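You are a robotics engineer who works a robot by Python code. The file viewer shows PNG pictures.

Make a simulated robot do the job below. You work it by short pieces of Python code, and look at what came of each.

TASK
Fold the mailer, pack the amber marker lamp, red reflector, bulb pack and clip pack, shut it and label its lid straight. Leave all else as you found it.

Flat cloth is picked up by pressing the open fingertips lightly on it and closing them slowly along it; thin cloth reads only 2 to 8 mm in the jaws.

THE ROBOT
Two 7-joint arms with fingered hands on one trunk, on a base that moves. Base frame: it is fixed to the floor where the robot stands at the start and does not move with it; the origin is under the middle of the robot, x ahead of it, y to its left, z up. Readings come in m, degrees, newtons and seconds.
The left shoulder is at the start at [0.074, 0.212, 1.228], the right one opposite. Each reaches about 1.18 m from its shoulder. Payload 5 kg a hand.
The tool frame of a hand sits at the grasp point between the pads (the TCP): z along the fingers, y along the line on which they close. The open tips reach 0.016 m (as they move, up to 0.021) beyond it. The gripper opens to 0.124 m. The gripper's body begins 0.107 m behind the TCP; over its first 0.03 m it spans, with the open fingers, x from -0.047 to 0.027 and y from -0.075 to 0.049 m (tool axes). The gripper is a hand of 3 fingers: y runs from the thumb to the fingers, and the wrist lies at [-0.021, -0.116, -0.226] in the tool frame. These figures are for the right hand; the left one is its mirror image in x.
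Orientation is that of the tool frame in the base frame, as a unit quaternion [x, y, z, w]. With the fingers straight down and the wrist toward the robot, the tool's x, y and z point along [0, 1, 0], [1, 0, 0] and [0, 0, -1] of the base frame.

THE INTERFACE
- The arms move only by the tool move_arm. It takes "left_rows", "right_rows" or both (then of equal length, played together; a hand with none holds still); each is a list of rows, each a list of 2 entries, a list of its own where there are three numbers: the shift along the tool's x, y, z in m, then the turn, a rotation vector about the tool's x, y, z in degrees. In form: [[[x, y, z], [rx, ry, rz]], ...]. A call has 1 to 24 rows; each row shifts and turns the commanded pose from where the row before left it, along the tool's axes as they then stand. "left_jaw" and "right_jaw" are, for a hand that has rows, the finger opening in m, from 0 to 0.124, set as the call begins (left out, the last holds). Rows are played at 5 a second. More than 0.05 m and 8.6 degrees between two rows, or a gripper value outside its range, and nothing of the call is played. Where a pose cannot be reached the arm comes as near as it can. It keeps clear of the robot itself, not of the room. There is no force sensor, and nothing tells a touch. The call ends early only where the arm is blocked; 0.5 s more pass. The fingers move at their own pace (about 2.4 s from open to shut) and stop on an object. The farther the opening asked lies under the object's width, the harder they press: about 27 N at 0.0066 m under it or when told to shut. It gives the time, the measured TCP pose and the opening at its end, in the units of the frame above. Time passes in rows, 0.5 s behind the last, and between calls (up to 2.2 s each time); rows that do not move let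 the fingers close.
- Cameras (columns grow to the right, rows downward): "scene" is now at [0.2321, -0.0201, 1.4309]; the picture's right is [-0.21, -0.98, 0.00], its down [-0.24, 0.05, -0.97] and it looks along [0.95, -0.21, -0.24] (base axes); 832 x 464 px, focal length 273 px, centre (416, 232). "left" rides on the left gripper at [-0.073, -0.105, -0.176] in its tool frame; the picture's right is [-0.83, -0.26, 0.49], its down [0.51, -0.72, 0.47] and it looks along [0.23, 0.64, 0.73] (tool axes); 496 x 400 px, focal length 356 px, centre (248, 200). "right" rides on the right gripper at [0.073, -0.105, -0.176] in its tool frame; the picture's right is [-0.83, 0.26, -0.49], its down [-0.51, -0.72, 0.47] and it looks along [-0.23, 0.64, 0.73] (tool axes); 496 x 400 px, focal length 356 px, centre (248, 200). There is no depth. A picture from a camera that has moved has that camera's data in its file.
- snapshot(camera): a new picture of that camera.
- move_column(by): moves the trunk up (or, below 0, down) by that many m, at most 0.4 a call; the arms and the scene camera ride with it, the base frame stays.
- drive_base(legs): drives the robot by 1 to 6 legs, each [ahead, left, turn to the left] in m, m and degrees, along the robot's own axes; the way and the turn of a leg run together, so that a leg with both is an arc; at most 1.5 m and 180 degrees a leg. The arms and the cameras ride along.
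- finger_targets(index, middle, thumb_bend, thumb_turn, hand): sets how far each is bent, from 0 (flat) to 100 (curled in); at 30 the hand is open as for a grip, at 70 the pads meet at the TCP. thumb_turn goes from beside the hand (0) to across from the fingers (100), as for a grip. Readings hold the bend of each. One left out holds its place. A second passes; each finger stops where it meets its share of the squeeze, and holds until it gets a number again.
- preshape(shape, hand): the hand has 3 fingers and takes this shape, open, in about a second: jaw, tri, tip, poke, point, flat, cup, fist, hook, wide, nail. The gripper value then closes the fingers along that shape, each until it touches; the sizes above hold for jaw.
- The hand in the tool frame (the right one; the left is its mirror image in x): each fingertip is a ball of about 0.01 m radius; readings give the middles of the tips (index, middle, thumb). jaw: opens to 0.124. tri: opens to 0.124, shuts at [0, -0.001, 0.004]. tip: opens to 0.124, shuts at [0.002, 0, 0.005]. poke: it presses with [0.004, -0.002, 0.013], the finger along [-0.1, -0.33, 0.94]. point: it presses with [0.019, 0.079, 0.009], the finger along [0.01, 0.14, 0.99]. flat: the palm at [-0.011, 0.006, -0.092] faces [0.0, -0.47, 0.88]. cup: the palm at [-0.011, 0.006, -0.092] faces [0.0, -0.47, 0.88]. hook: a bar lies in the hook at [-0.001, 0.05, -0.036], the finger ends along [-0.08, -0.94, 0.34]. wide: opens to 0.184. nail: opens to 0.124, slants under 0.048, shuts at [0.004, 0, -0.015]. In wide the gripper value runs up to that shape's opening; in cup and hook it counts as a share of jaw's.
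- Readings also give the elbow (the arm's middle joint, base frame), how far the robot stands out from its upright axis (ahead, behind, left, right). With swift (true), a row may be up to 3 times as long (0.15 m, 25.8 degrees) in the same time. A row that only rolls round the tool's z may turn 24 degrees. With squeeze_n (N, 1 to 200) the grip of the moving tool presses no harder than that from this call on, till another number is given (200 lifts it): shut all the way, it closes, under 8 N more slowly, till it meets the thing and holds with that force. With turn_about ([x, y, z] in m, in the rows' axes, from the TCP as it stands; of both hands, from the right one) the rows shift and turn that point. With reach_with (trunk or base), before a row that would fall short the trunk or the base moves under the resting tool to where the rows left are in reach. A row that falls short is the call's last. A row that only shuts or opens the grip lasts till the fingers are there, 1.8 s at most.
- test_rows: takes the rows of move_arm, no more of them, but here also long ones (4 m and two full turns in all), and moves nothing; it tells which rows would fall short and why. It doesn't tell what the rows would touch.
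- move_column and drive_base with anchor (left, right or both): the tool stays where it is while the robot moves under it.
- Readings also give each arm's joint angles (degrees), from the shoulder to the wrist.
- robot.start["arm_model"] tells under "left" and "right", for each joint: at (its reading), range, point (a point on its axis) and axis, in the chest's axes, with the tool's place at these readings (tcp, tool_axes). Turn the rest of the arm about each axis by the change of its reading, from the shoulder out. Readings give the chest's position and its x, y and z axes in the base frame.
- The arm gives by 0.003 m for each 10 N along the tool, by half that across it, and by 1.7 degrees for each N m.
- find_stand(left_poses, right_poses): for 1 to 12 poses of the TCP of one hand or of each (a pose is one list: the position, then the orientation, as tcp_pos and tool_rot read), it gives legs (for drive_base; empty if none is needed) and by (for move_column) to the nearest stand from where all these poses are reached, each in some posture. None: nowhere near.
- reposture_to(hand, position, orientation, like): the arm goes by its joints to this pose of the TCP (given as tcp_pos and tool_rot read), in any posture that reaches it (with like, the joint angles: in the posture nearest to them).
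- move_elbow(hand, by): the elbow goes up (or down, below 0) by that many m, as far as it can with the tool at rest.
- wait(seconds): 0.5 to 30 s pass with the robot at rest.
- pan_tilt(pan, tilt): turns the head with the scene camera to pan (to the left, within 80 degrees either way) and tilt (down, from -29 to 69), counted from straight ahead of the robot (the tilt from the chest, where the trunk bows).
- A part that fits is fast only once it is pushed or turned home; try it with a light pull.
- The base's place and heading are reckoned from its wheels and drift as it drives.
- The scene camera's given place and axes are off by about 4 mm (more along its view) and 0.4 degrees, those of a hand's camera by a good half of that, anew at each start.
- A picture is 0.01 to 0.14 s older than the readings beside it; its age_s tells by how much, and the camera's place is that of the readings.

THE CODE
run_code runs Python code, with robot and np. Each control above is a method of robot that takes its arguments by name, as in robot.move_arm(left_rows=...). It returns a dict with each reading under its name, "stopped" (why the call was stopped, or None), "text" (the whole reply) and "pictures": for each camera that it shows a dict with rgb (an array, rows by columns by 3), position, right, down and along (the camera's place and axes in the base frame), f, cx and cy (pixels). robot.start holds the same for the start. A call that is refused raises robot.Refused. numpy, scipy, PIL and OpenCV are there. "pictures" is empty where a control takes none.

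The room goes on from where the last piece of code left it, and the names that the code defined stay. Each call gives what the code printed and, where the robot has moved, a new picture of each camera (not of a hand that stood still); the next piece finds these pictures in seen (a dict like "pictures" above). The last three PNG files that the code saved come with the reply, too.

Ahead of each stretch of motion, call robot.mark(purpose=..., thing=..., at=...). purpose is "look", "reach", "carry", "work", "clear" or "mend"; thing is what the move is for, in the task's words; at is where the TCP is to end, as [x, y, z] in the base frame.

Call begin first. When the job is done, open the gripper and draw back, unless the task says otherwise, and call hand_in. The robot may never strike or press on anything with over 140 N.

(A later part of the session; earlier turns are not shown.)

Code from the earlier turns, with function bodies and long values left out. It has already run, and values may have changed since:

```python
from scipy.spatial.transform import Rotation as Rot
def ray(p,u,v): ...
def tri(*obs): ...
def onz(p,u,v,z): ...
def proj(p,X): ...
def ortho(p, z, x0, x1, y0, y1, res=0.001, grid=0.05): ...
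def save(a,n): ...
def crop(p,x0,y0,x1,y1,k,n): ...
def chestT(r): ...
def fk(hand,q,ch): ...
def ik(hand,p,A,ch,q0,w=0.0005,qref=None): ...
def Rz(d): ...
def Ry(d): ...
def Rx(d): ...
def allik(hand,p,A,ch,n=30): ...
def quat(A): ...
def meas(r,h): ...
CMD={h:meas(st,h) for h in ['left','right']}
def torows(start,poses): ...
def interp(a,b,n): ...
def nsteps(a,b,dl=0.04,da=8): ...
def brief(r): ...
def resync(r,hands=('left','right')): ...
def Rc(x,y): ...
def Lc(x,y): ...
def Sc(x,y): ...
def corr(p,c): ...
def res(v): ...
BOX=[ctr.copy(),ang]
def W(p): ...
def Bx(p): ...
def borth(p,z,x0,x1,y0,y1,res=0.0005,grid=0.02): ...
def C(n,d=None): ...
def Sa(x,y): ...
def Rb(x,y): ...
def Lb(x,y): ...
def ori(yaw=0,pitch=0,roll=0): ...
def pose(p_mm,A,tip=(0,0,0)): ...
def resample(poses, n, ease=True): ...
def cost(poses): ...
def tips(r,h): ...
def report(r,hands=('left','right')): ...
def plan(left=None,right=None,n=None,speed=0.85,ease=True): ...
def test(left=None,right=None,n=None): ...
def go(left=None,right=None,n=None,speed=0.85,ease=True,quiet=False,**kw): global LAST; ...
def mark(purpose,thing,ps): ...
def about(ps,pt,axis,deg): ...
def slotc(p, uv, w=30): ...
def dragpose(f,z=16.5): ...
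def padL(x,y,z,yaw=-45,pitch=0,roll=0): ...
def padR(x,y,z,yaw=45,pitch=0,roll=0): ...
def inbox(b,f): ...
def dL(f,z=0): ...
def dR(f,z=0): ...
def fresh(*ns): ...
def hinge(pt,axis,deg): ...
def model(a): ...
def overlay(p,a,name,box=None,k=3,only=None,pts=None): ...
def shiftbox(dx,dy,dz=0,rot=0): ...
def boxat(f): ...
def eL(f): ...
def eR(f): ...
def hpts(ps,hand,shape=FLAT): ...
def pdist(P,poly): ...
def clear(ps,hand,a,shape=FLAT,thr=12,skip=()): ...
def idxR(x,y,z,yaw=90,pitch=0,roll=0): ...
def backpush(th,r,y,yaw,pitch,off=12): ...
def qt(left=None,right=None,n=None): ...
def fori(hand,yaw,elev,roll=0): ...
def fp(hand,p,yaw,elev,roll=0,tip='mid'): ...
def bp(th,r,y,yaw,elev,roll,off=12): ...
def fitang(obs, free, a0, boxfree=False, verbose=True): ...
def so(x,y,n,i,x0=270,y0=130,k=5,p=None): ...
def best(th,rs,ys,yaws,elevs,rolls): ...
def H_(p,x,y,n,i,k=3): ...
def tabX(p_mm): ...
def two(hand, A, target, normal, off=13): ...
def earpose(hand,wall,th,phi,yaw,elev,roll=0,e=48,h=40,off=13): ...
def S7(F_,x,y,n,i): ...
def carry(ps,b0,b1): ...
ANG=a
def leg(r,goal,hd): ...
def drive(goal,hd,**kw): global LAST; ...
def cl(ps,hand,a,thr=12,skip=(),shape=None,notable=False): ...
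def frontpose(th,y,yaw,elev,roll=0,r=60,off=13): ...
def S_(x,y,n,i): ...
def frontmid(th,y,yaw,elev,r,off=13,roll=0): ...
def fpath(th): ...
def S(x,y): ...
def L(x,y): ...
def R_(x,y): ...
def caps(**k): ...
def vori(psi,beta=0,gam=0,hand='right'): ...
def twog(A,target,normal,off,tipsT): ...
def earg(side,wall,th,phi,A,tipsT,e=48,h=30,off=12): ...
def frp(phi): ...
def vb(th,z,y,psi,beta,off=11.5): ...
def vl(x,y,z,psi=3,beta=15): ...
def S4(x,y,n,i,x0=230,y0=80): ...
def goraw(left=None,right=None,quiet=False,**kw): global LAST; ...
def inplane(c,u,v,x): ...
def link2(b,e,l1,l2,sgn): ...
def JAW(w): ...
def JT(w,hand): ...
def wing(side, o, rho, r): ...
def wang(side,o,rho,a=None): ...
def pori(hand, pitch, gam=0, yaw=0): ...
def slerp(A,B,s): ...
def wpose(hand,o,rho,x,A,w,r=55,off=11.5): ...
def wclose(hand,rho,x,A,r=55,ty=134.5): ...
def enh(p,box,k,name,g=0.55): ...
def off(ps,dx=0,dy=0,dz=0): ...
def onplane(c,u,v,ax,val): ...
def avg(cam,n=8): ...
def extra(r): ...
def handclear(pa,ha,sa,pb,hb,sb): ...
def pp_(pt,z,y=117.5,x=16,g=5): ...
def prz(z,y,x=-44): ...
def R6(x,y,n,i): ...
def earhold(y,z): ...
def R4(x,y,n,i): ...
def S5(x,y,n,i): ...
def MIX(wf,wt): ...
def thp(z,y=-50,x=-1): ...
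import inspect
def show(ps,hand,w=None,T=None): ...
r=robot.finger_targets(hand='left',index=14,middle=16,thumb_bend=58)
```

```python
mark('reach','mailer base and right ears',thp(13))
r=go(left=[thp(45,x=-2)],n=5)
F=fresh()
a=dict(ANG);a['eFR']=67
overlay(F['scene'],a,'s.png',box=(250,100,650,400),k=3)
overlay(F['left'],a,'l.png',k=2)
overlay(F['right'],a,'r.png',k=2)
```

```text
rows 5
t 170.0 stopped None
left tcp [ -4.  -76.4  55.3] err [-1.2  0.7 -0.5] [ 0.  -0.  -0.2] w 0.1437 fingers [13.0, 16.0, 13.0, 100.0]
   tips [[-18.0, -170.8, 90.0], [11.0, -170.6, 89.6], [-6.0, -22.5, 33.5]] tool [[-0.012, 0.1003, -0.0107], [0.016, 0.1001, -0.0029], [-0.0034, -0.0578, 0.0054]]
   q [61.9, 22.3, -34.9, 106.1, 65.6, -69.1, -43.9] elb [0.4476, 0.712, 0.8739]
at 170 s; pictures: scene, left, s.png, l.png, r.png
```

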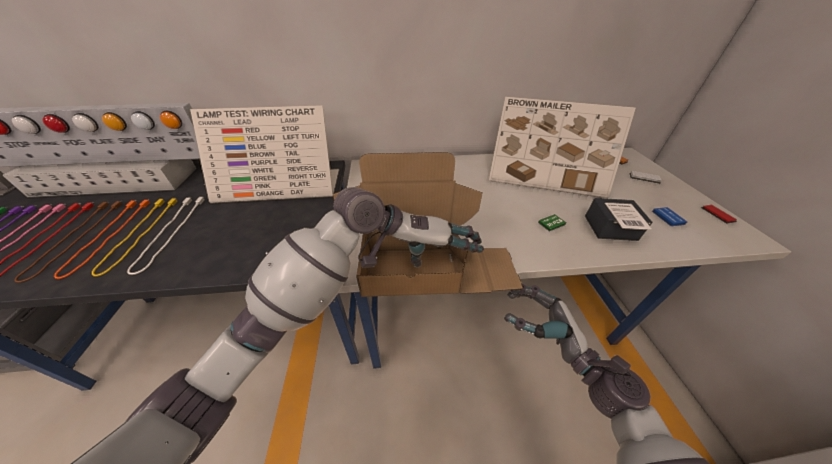

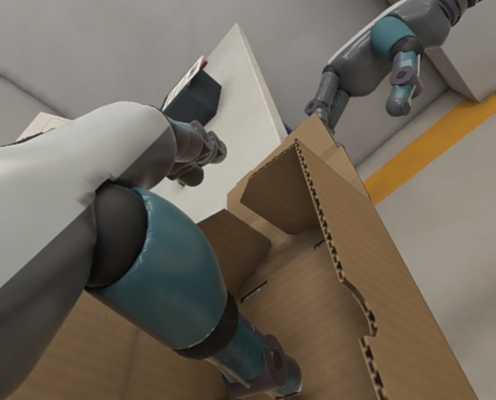

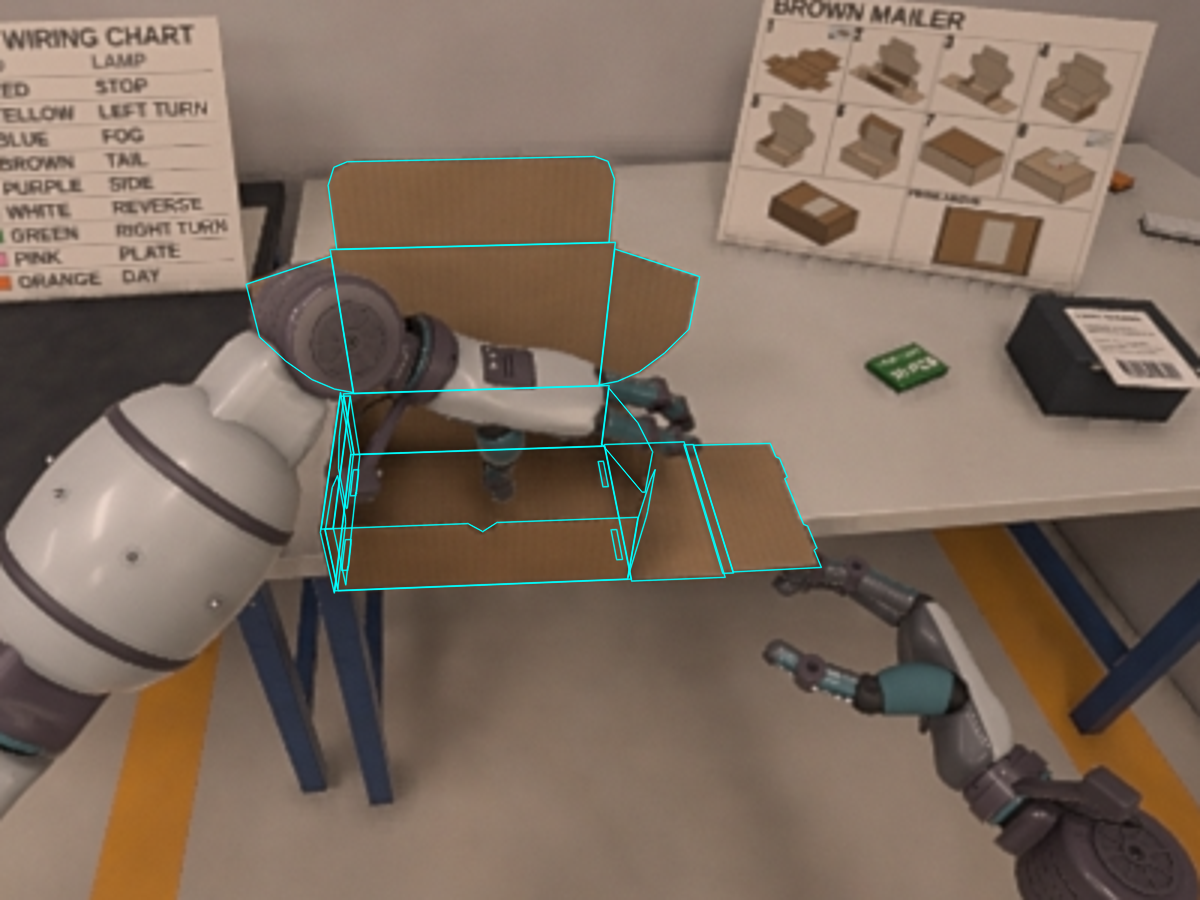

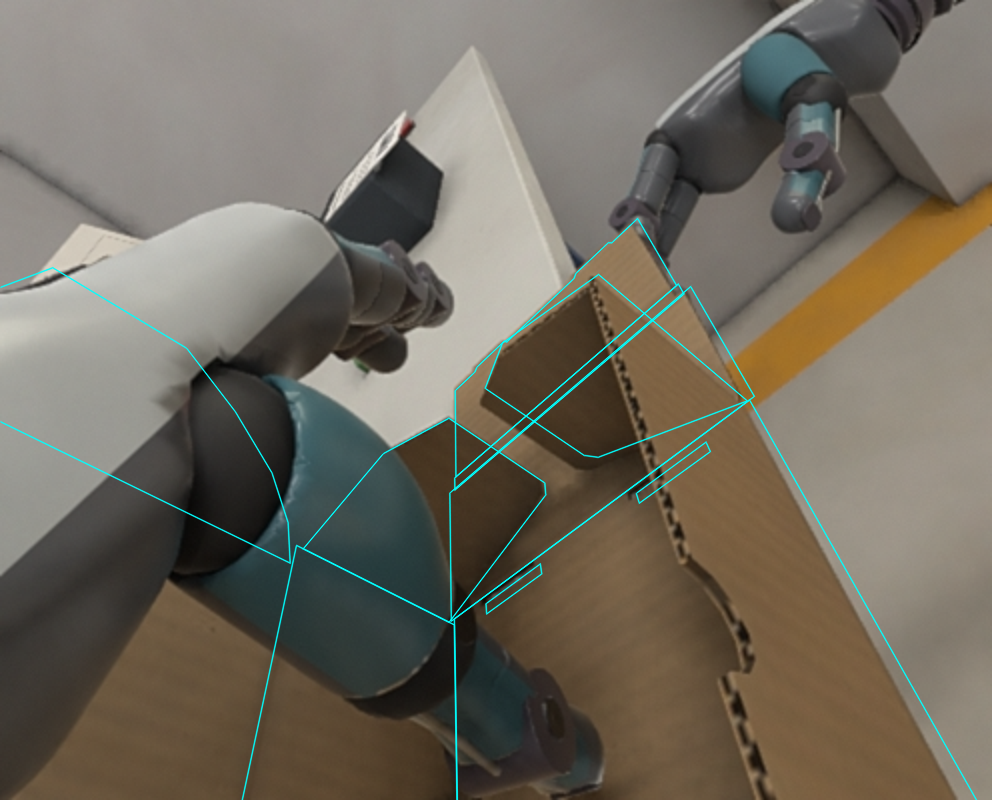

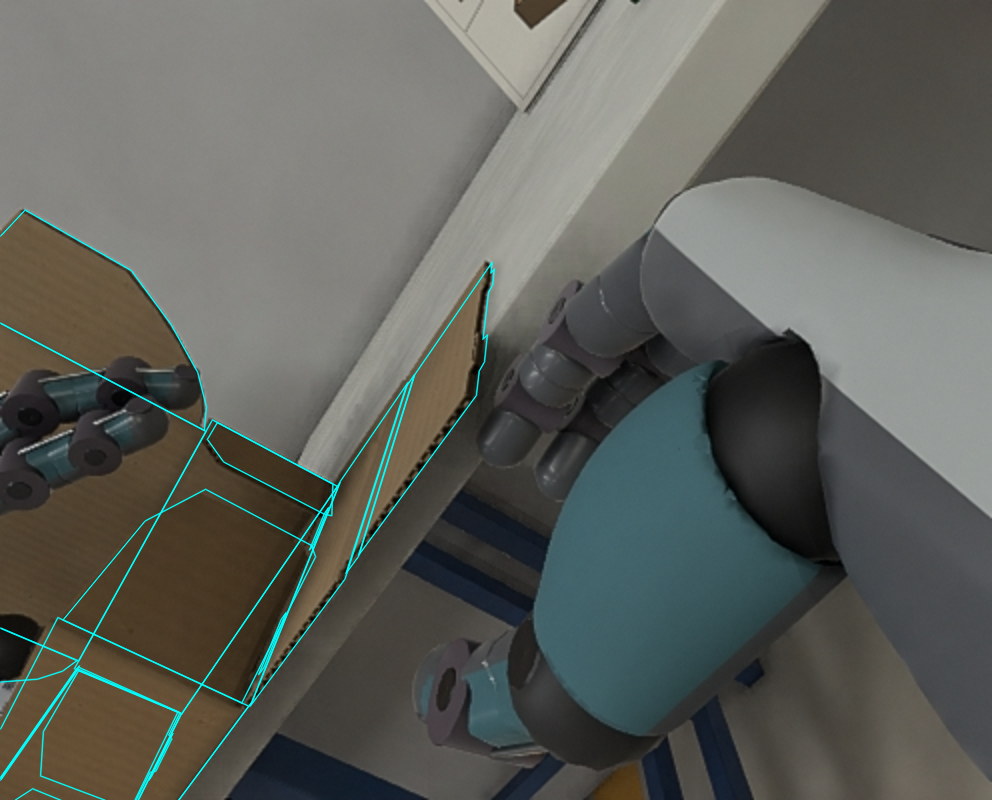

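```python
r=robot.wait(seconds=0.5);LAST=r
print(r['time_s'],r['left_bend'],r['left_fingertips'],tips(r,'left').round().tolist())
```

```text
170.5 [13.0, 16.0, 14.0, 100.0] [[-0.012, 0.1003, -0.0107], [0.016, 0.1001, -0.0029], [-0.0028, -0.0593, 0.0049]] [[-18.0, -171.0, 90.0], [11.0, -170.0, 90.0], [-6.0, -21.0, 34.0]]
at 170 s; pictures: scene
```

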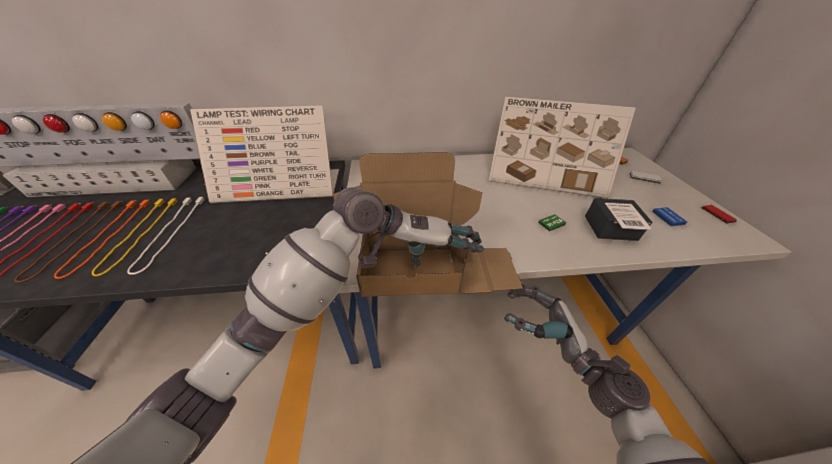

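```python
r=robot.finger_targets(hand='left',thumb_bend=52);LAST=r
print(r['time_s'],r['left_bend'],r['left_fingertips'],tips(r,'left').round().tolist())
```

```text
171.7 [13.0, 16.0, 14.0, 100.0] [[-0.012, 0.1003, -0.0107], [0.016, 0.1001, -0.0029], [-0.0021, -0.063, 0.0041]] [[-18.0, -171.0, 90.0], [11.0, -170.0, 90.0], [-5.0, -17.0, 34.0]]
at 172 s; pictures: scene, left
```

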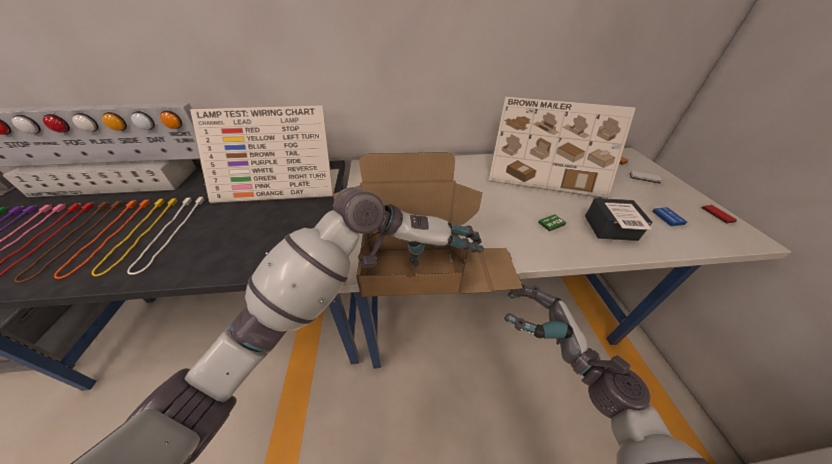

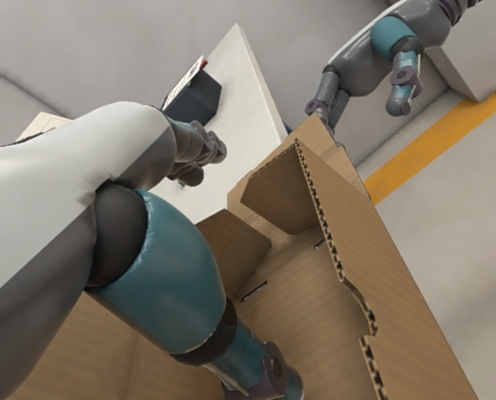

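```python
for i in range(2):
    r=robot.wait(seconds=1.0);LAST=r
    print(r['time_s'],r['left_bend'],r['left_fingertips'][2],tips(r,'left').round().tolist())
F=fresh()
enh(F['scene'],(350,190,500,310),6,'s.png')
enh(F['left'],(0,100,400,400),3,'l.png')
```

```text
172.7 [13.0, 16.0, 14.0, 100.0] [-0.0022, -0.0643, 0.0037] [[-18.0, -171.0, 90.0], [11.0, -170.0, 90.0], [-5.0, -16.0, 34.0]]
173.7 [13.0, 16.0, 14.0, 100.0] [-0.0022, -0.0643, 0.0037] [[-18.0, -171.0, 90.0], [11.0, -170.0, 90.0], [-5.0, -16.0, 34.0]]
at 174 s; pictures: scene, s.png, l.png
```

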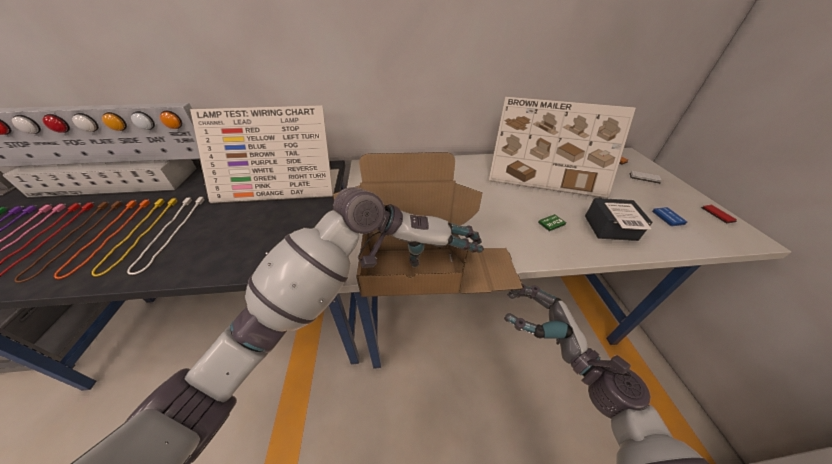

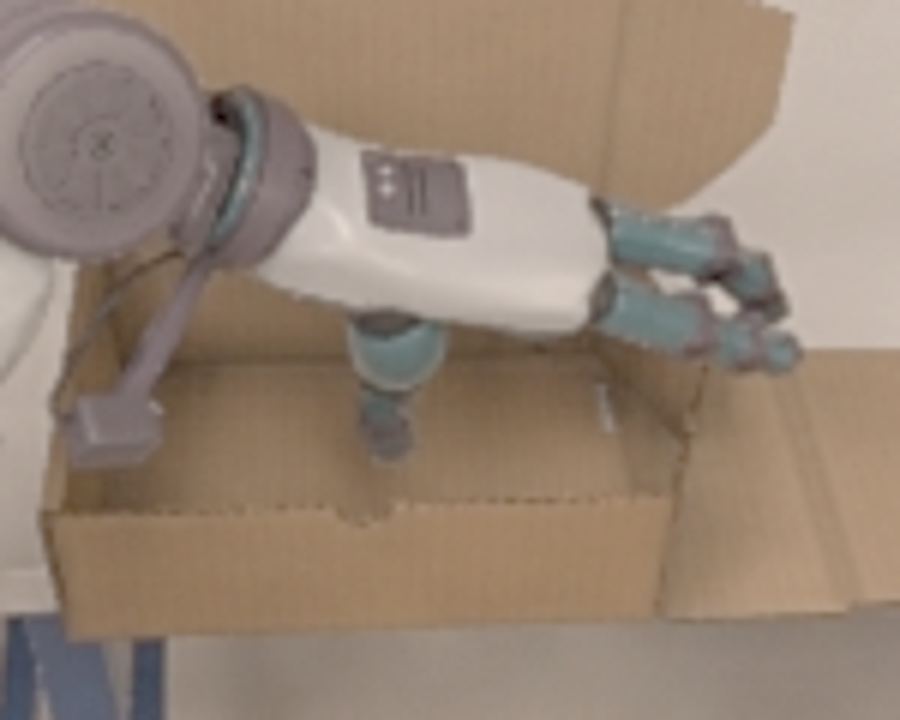

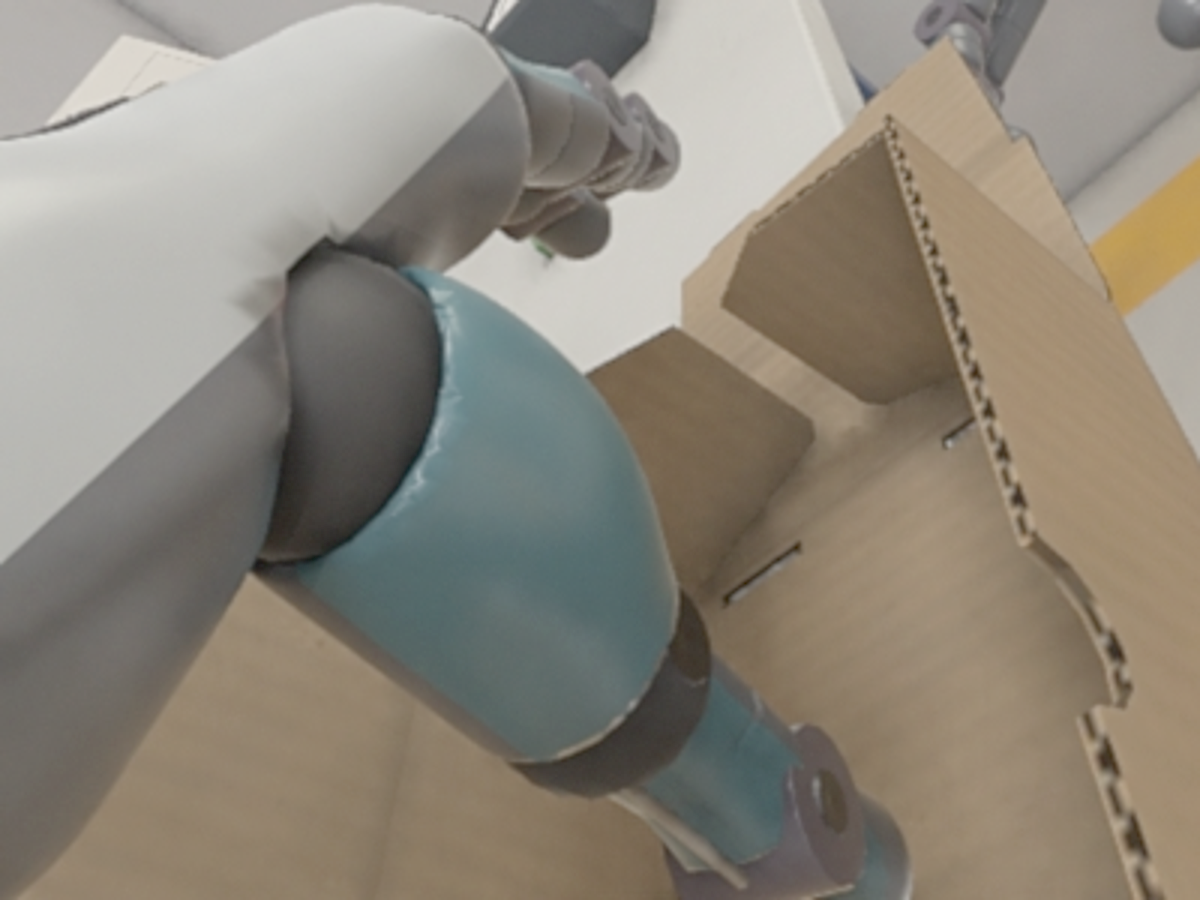

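```python
p=off(CMD['left'],0.5,0,-28)
mark('work','mailer right ears',p)
r=go(left=[p],n=3)
r=robot.finger_targets(hand='left',index=54,middle=54);LAST=r
print(r['time_s'],r['left_bend'],r['left_fingertips'][2],tips(r,'left').round().tolist())
r=robot.wait(seconds=0.5);LAST=r
print(r['time_s'],r['left_bend'],r['left_fingertips'][2],tips(r,'left').round().tolist())
F=fresh()
a=dict(ANG);a['eFR']=105;a['eBR']=105
overlay(F['scene'],a,'s.png',box=(250,100,650,400),k=3)
overlay(F['left'],a,'l.png',k=2)
overlay(F['right'],a,'r.png',k=2)
```

```text
rows 3
t 174.8 stopped None
left tcp [ -4.3 -78.   34.6] err [-2.  -1.   6.8] [ 1.2 -0.1 -0.1] w 0.1503 fingers [13.0, 16.0, 12.0, 100.0]
   tips [[-17.9, -173.2, 67.4], [11.2, -172.9, 67.0], [-3.7, -15.8, 14.9]] tool [[-0.012, 0.1003, -0.0107], [0.016, 0.1001, -0.0029], [0.0003, -0.0652, 0.0032]]
   q [60.9, 22.3, -35.9, 105.2, 64.3, -68.1, -44.6] elb [0.4416, 0.7111, 0.8666]
176.1 [38.0, 49.0, 38.0, 99.0] [0.0025, -0.0675, 0.0014] [[-11.0, -131.0, 38.0], [13.0, -119.0, 41.0], [-2.0, -13.0, 17.0]]
176.6 [37.0, 51.0, 38.0, 100.0] [0.0017, -0.0665, 0.001] [[-13.0, -133.0, 38.0], [13.0, -115.0, 41.0], [-3.0, -14.0, 17.0]]
at 177 s; pictures: scene, left, s.png, l.png, r.png
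```

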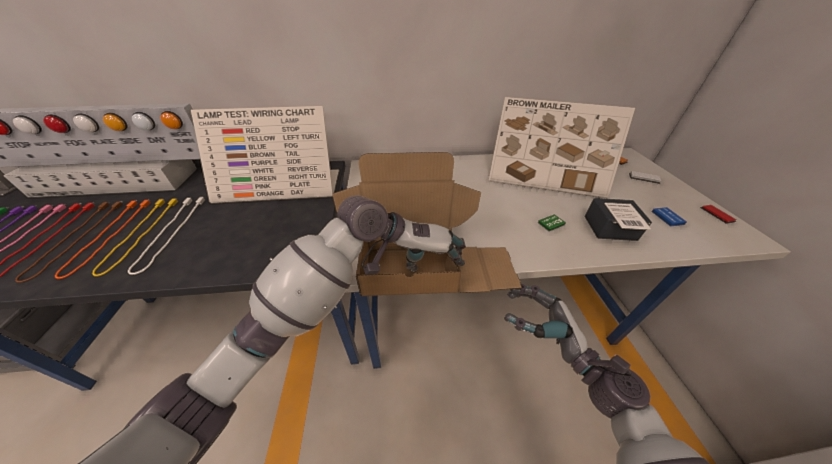

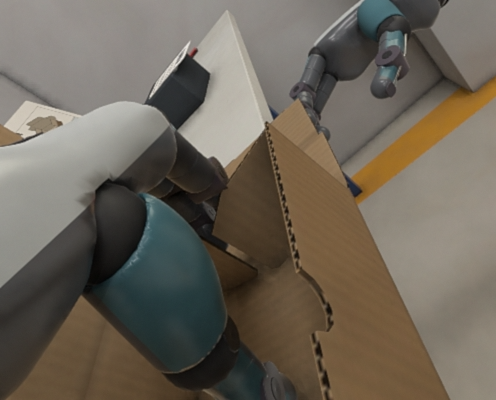

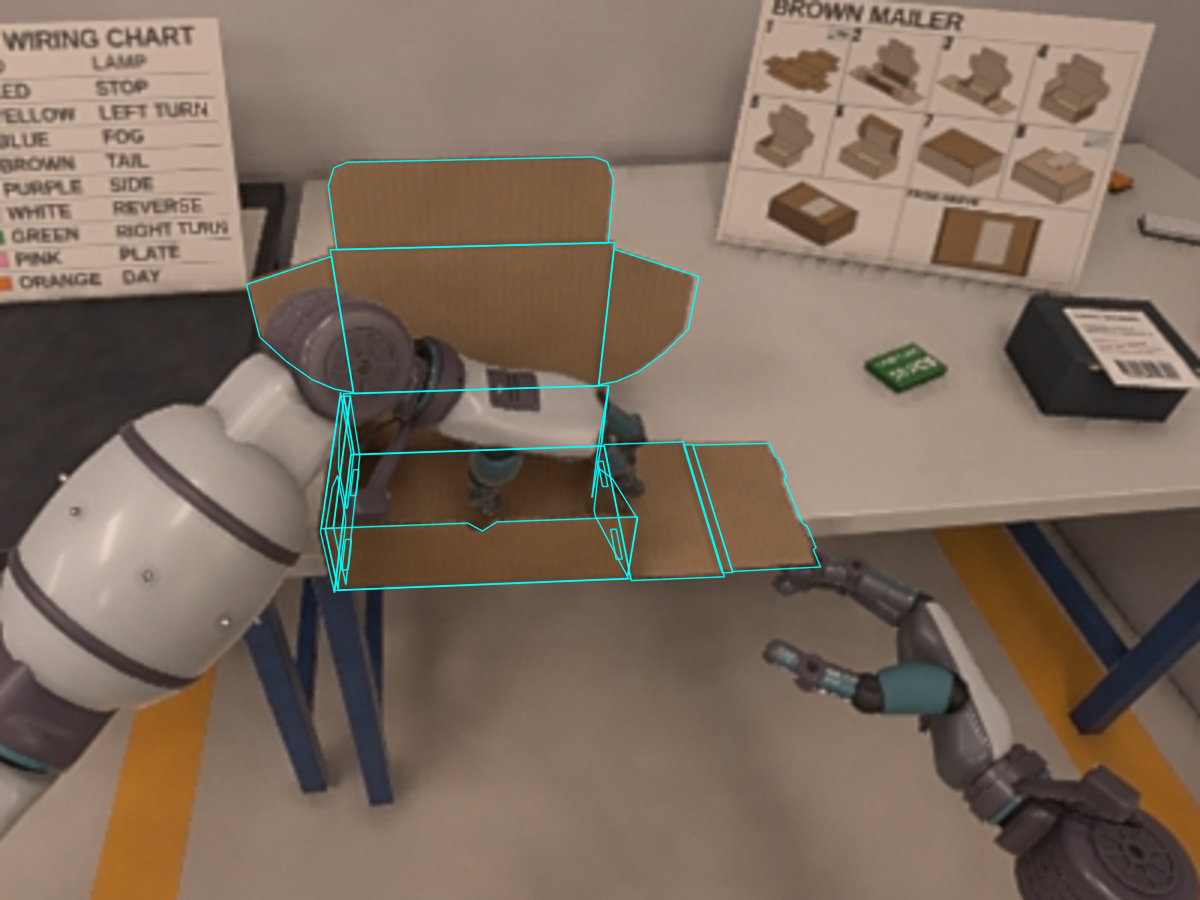

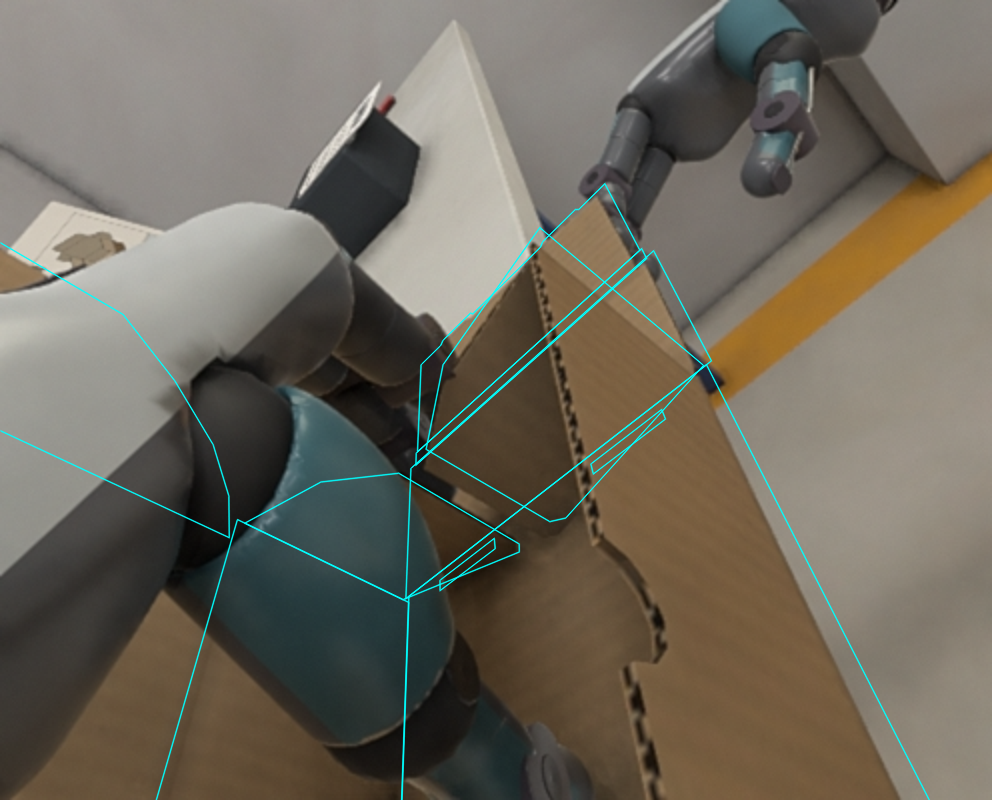

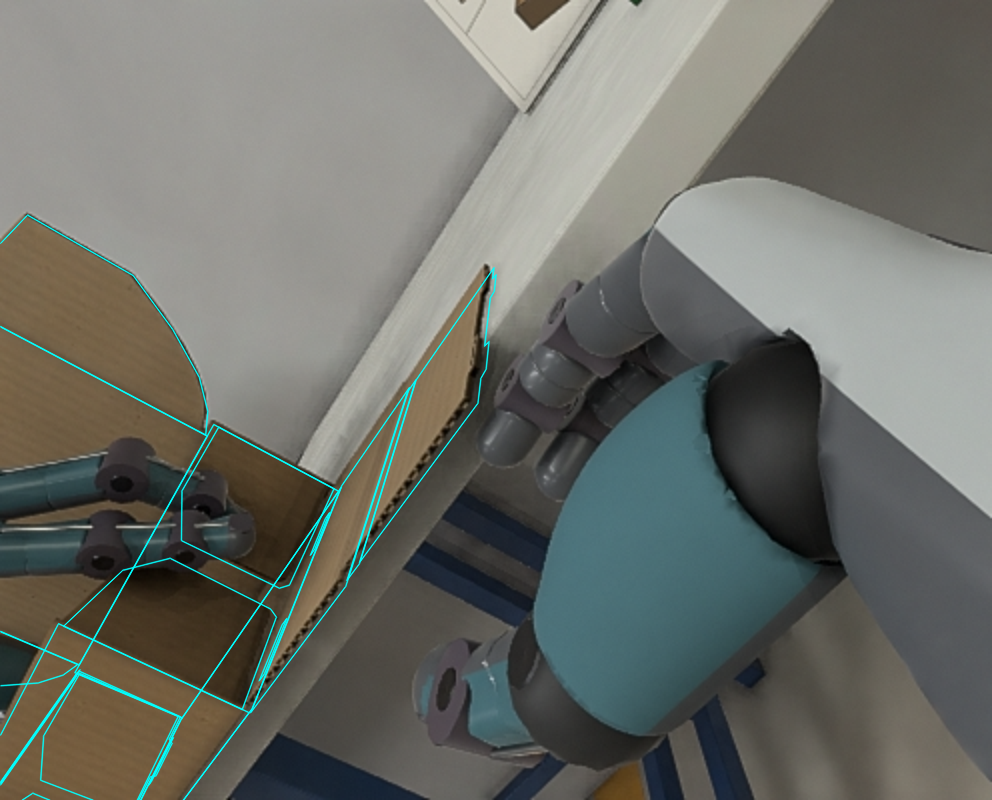

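```python
A_={n:avg(n,4) for n in ('left','right')}
enh(A_['left'],(140,100,340,300),5,'l.png')
enh(A_['right'],(0,180,200,380),5,'r.png')
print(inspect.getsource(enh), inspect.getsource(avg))
```

```text
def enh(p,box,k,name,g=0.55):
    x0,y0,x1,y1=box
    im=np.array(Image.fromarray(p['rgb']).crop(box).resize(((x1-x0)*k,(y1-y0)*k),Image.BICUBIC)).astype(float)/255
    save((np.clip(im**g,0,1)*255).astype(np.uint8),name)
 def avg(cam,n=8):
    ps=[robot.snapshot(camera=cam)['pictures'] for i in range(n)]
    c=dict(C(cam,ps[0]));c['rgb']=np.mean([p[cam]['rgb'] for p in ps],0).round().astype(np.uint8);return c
at 177 s; pictures: l.png, r.png
```

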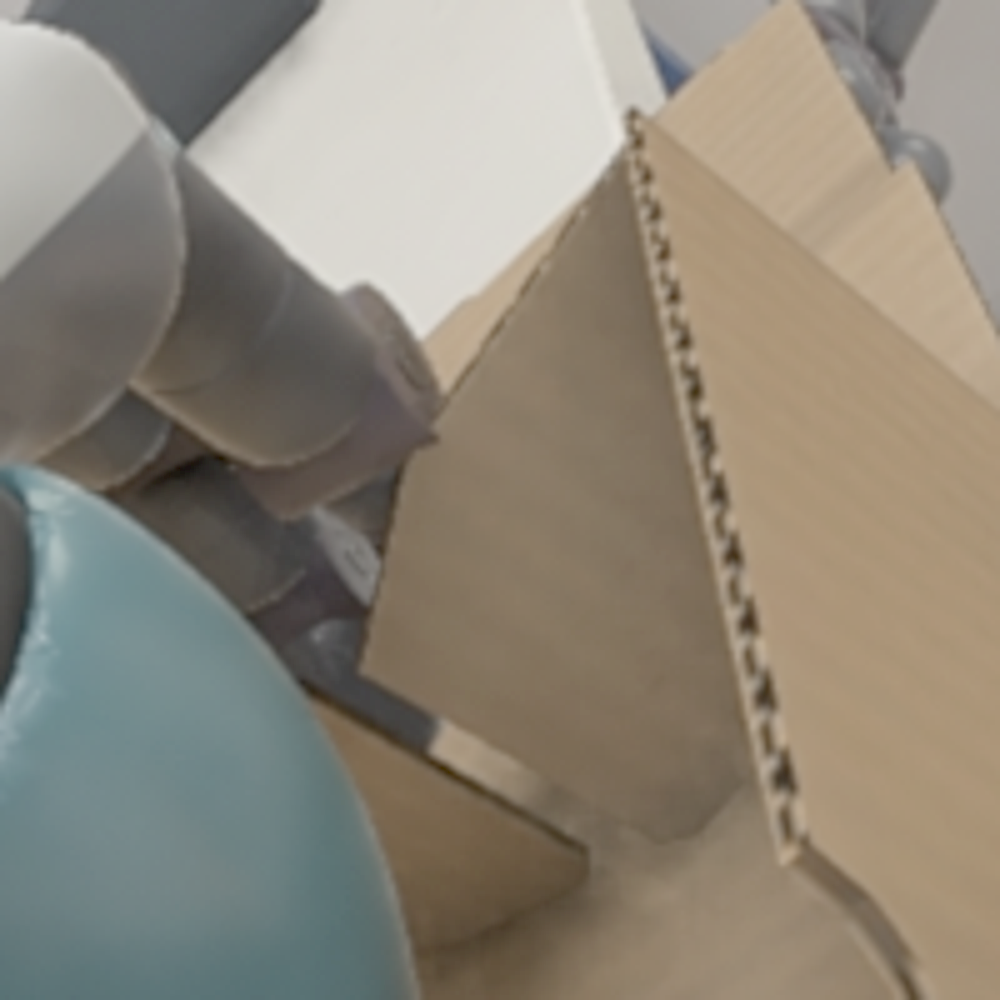

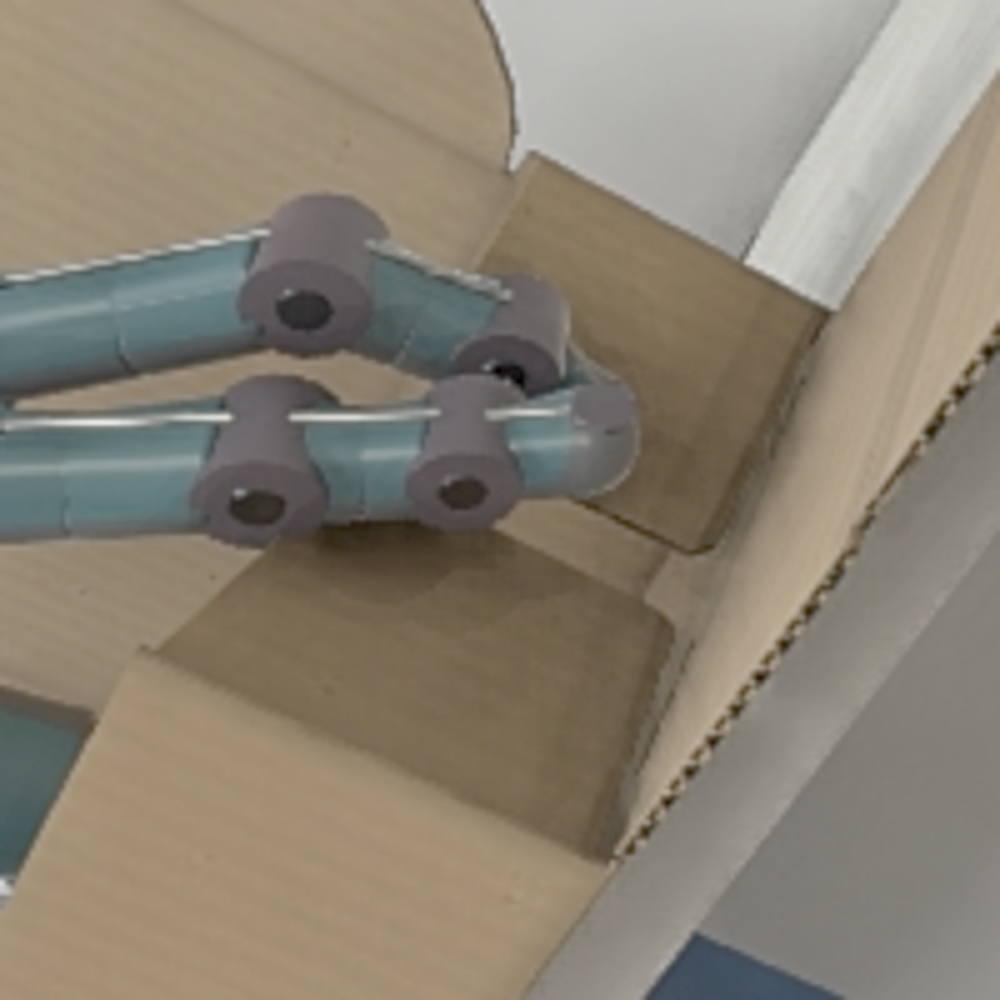

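```python
A0=vori(-25,0);A1=pori('right',50,25)
def sl(A,B,s): return slerp(A,B,s)
keysR=[(-1,0,-57,0),(8,2,-55,0),(20,6,-53,.08),(35,12,-42,.22),(50,18,-30,.42),(65,24,-20,.62),(78,29,-14,.8),(90,35,-10,1)]
a=dict(ANG);a['eFR']=100;a['eBR']=105
for o,rho,x,s in keysR:
    try: A=slerp(A0,A1,s)
    except Exception as e: print(e);break
    p=wpose('right',o,rho,x,A,60)
    print(o,rho,(Bx(p[0])*1000).round(),show(p,'right',60),cl(p,'right',wang('R',o,rho,a),shape=JAW(60),thr=8), handclear(p,'right',JAW(60),CMD['left'],'left',MIX(90,110))[0])
print((Bx(CMD['right'][0])*1000).round())
```

```text
-1 0 [ -95. -250.  -22.] [[-57.0, -263.0, -14.0], [-57.0, -263.0, -38.0], [-131.0, -230.0, -22.0]] [(-2, 'idx1', 'iR'), (-2, 'idx2', 'iR')] (129, 'idx2', 'idx2')
8 2 [ -93. -250.    2.] [[-55.0, -263.0, 10.0], [-55.0, -263.0, -14.0], [-129.0, -230.0, 2.0]] [(2, 'idx1', 'iR'), (2, 'idx2', 'iR')] (122, 'idx2', 'idx2')
20 6 [ -90. -247.   30.] [[-53.0, -257.0, 44.0], [-50.0, -259.0, 19.0], [-127.0, -229.0, 24.0]] [(1, 'idx2', 'iR'), (6, 'idx1', 'iR')] (111, 'idx2', 'idx1')
35 12 [ -76. -233.   60.] [[-42.0, -238.0, 82.0], [-34.0, -244.0, 60.0], [-112.0, -220.0, 44.0]] [(1, 'idx2', 'iR')] (87, 'idx2', 'idx0')
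50 18 [ -56. -213.   82.] [[-30.0, -207.0, 113.0], [-16.0, -217.0, 96.0], [-87.0, -208.0, 55.0]] [(2, 'idx2', 'iR')] (57, 'idx2', 'mid0')
65 24 [ -36. -185.   99.] [[-20.0, -169.0, 134.0], [-1.0, -180.0, 124.0], [-57.0, -190.0, 64.0]] [(1, 'idx2', 'iR')] (31, 'mid2', 'mid0')
78 29 [ -21. -157.  108.] [[-16.0, -132.0, 141.0], [6.0, -143.0, 139.0], [-32.0, -172.0, 71.0]] [(1, 'idx2', 'iR')] (13, 'idx2', 'mid0')
90 35 [  -6. -129.  111.] [[-12.0, -97.0, 137.0], [11.0, -105.0, 144.0], [-4.0, -153.0, 78.0]] [(1, 'idx2', 'iR')] (-13, 'idx2', 'mid0')
[ -97. -259.  -29.]
at 177 s; pictures: none, as the robot has not moved
```

```python
KR=[wpose('right',o,rho,x,slerp(A0,A1,s),60) for o,rho,x,s in keysR]
mark('work','mailer right side wall',KR[4])
r=go(right=KR[:5],n=11)
print(r['left_bend'],tips(r,'left').round().tolist())
F=fresh()
a=wang('R',50,18);a['eFR']=100;a['eBR']=105
overlay(F['scene'],a,'s.png',box=(250,100,650,400),k=3)
overlay(F['left'],a,'l.png',k=2)
overlay(F['right'],a,'r.png',k=2)
```

```text
rows 11
t 180.0 stopped None
right tcp [ -56.8 -211.5   83.6] err [-0.3  1.1  1.2] [-0.3  0.  -0.2] w 0.06 jaw [51.0, 51.0, 50.0, 100.0]
   tips [[-31.7, -206.1, 113.8], [-16.1, -215.0, 96.5], [-86.7, -206.3, 55.6]] tool [[0.0087, 0.0384, 0.0045], [-0.0162, 0.0392, 0.0057], [-0.0001, -0.0412, 0.0032]]
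   q [24.6, 23.6, 6.3, 107.2, 115.0, -45.5, -33.8] elb [0.2382, -0.0879, 0.7891]
[37.0, 57.0, 38.0, 100.0] [[-12.0, -133.0, 37.0], [13.0, -106.0, 43.0], [0.0, -11.0, 15.0]]
at 180 s; pictures: scene, right, s.png, l.png, r.png
```

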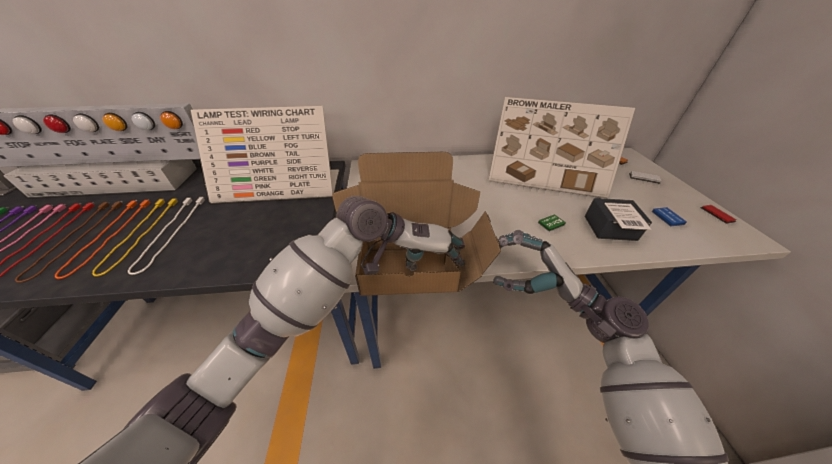

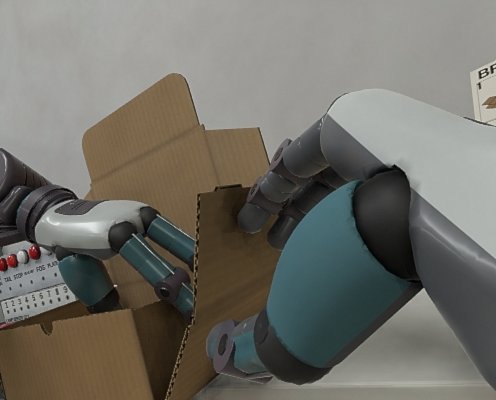

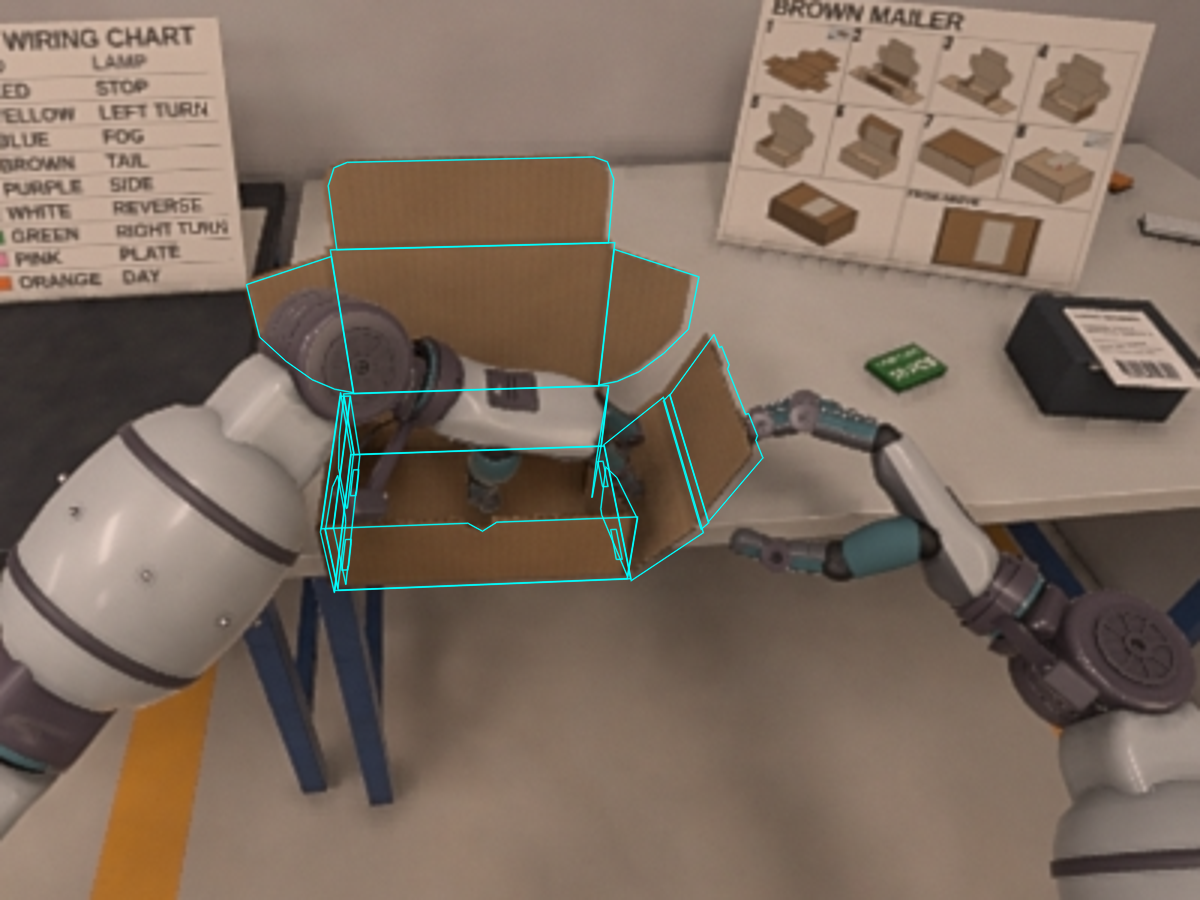

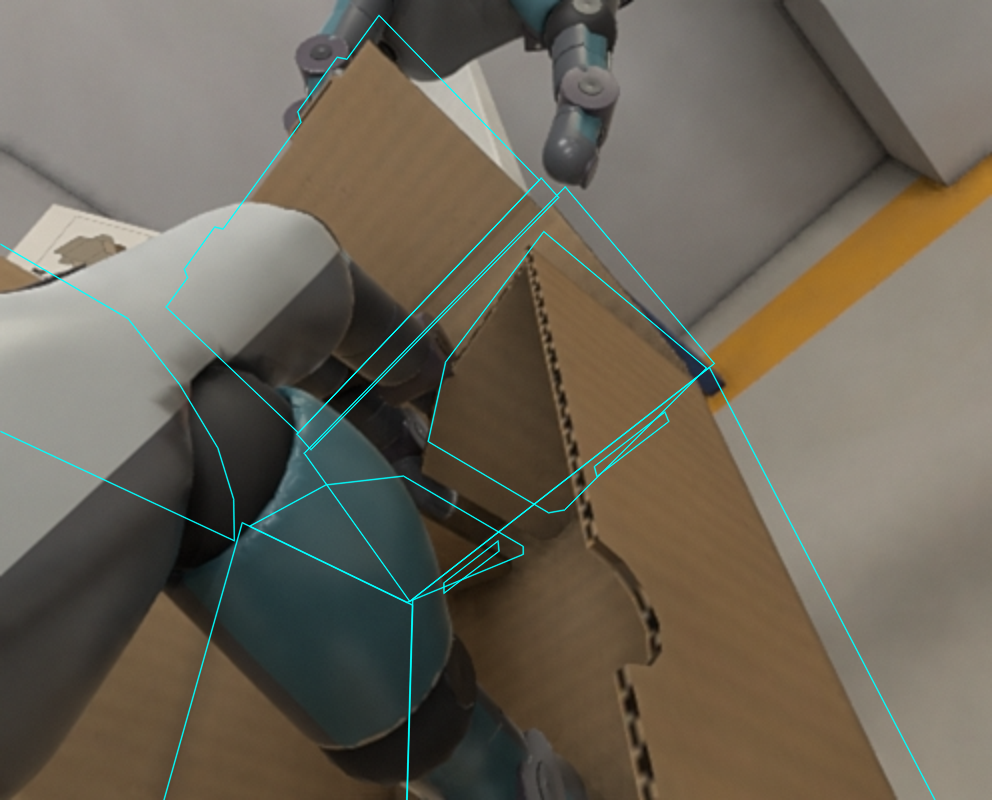

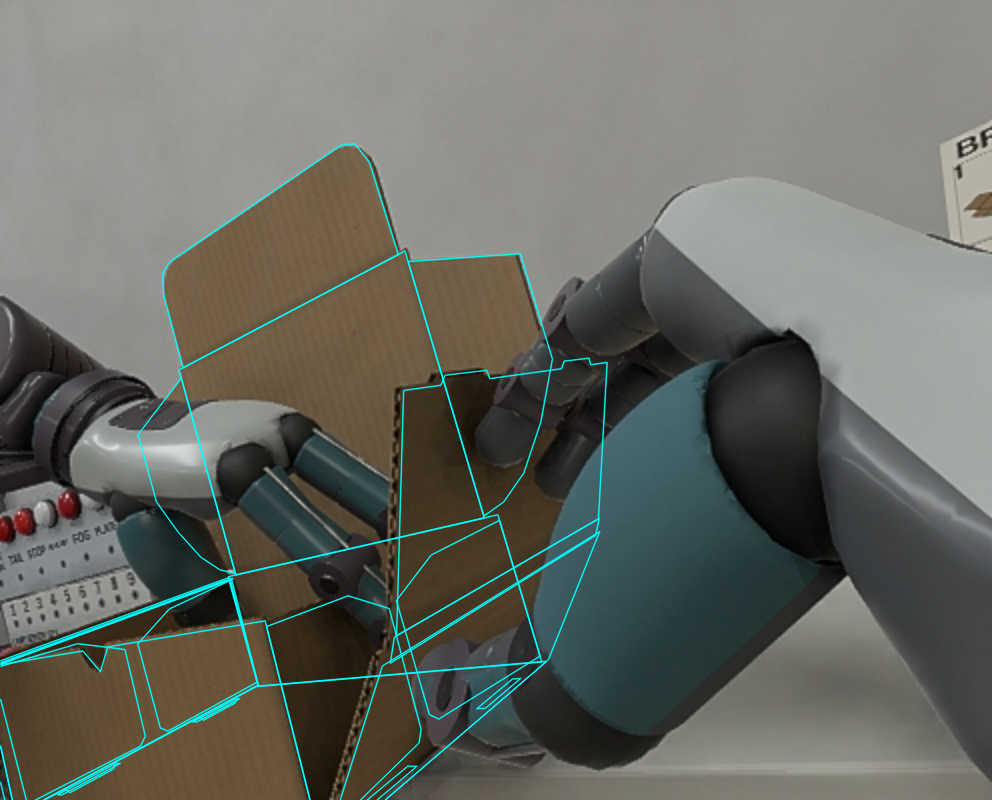

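```python
tl=tips(LAST,'left');thW=W(tl[2]/1000)
def rotabout(ps,pt,axis,deg):
    R=Rot.from_rotvec(Rz(BOX[1])@np.array(axis,float)*np.radians(deg)).as_matrix()
    return (pt+R@(ps[0]-pt),R@ps[1])
a=wang('R',50,18);a['eFR']=100;a['eBR']=110
for d in (0,-7,-14,-20):
    p=rotabout(CMD['left'],thW,[1,0,0],d)
    print(d,show(p,'left',50)[:2],cl(p,'left',a,shape=MIX(50,110),thr=25,skip=('base',),notable=True))
    print(qt(left=[p]) if d else '')
```

```text
0 [[-9.0, -112.0, 31.0], [14.0, -111.0, 37.0]] [(-6, 'idx1', 'eFR'), (-6, 'idx2', 'eFR'), (3, 'idx0', 'eFR'), (3, 'mid2', 'eBR'), (6, 'mid1', 'eFR'), (6, 'mid2', 'eFR')]

-7 [[-9.0, -110.0, 44.0], [14.0, -107.0, 49.0]] [(-11, 'idx1', 'eFR'), (-11, 'idx2', 'eFR'), (0, 'mid2', 'eBR'), (5, 'mid1', 'eBR'), (5, 'mid2', 'eFR'), (6, 'mid1', 'eFR')]
(3, 'ok')
-14 [[-9.0, -106.0, 55.0], [14.0, -102.0, 61.0]] [(-8, 'idx2', 'eFR'), (-4, 'mid2', 'eBR'), (-1, 'idx1', 'eFR'), (7, 'mid1', 'eBR'), (9, 'mid2', 'eFR'), (11, 'idx2', 'eBR')]
(4, 'ok')
-20 [[-9.0, -101.0, 65.0], [14.0, -97.0, 70.0]] [(-3, 'idx2', 'eFR'), (-3, 'mid2', 'eBR'), (10, 'idx1', 'eFR'), (10, 'idx2', 'eBR'), (14, 'mid2', 'eFR'), (15, 'mid1', 'eBR')]
(4, 'ok')
at 180 s; pictures: scene
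```

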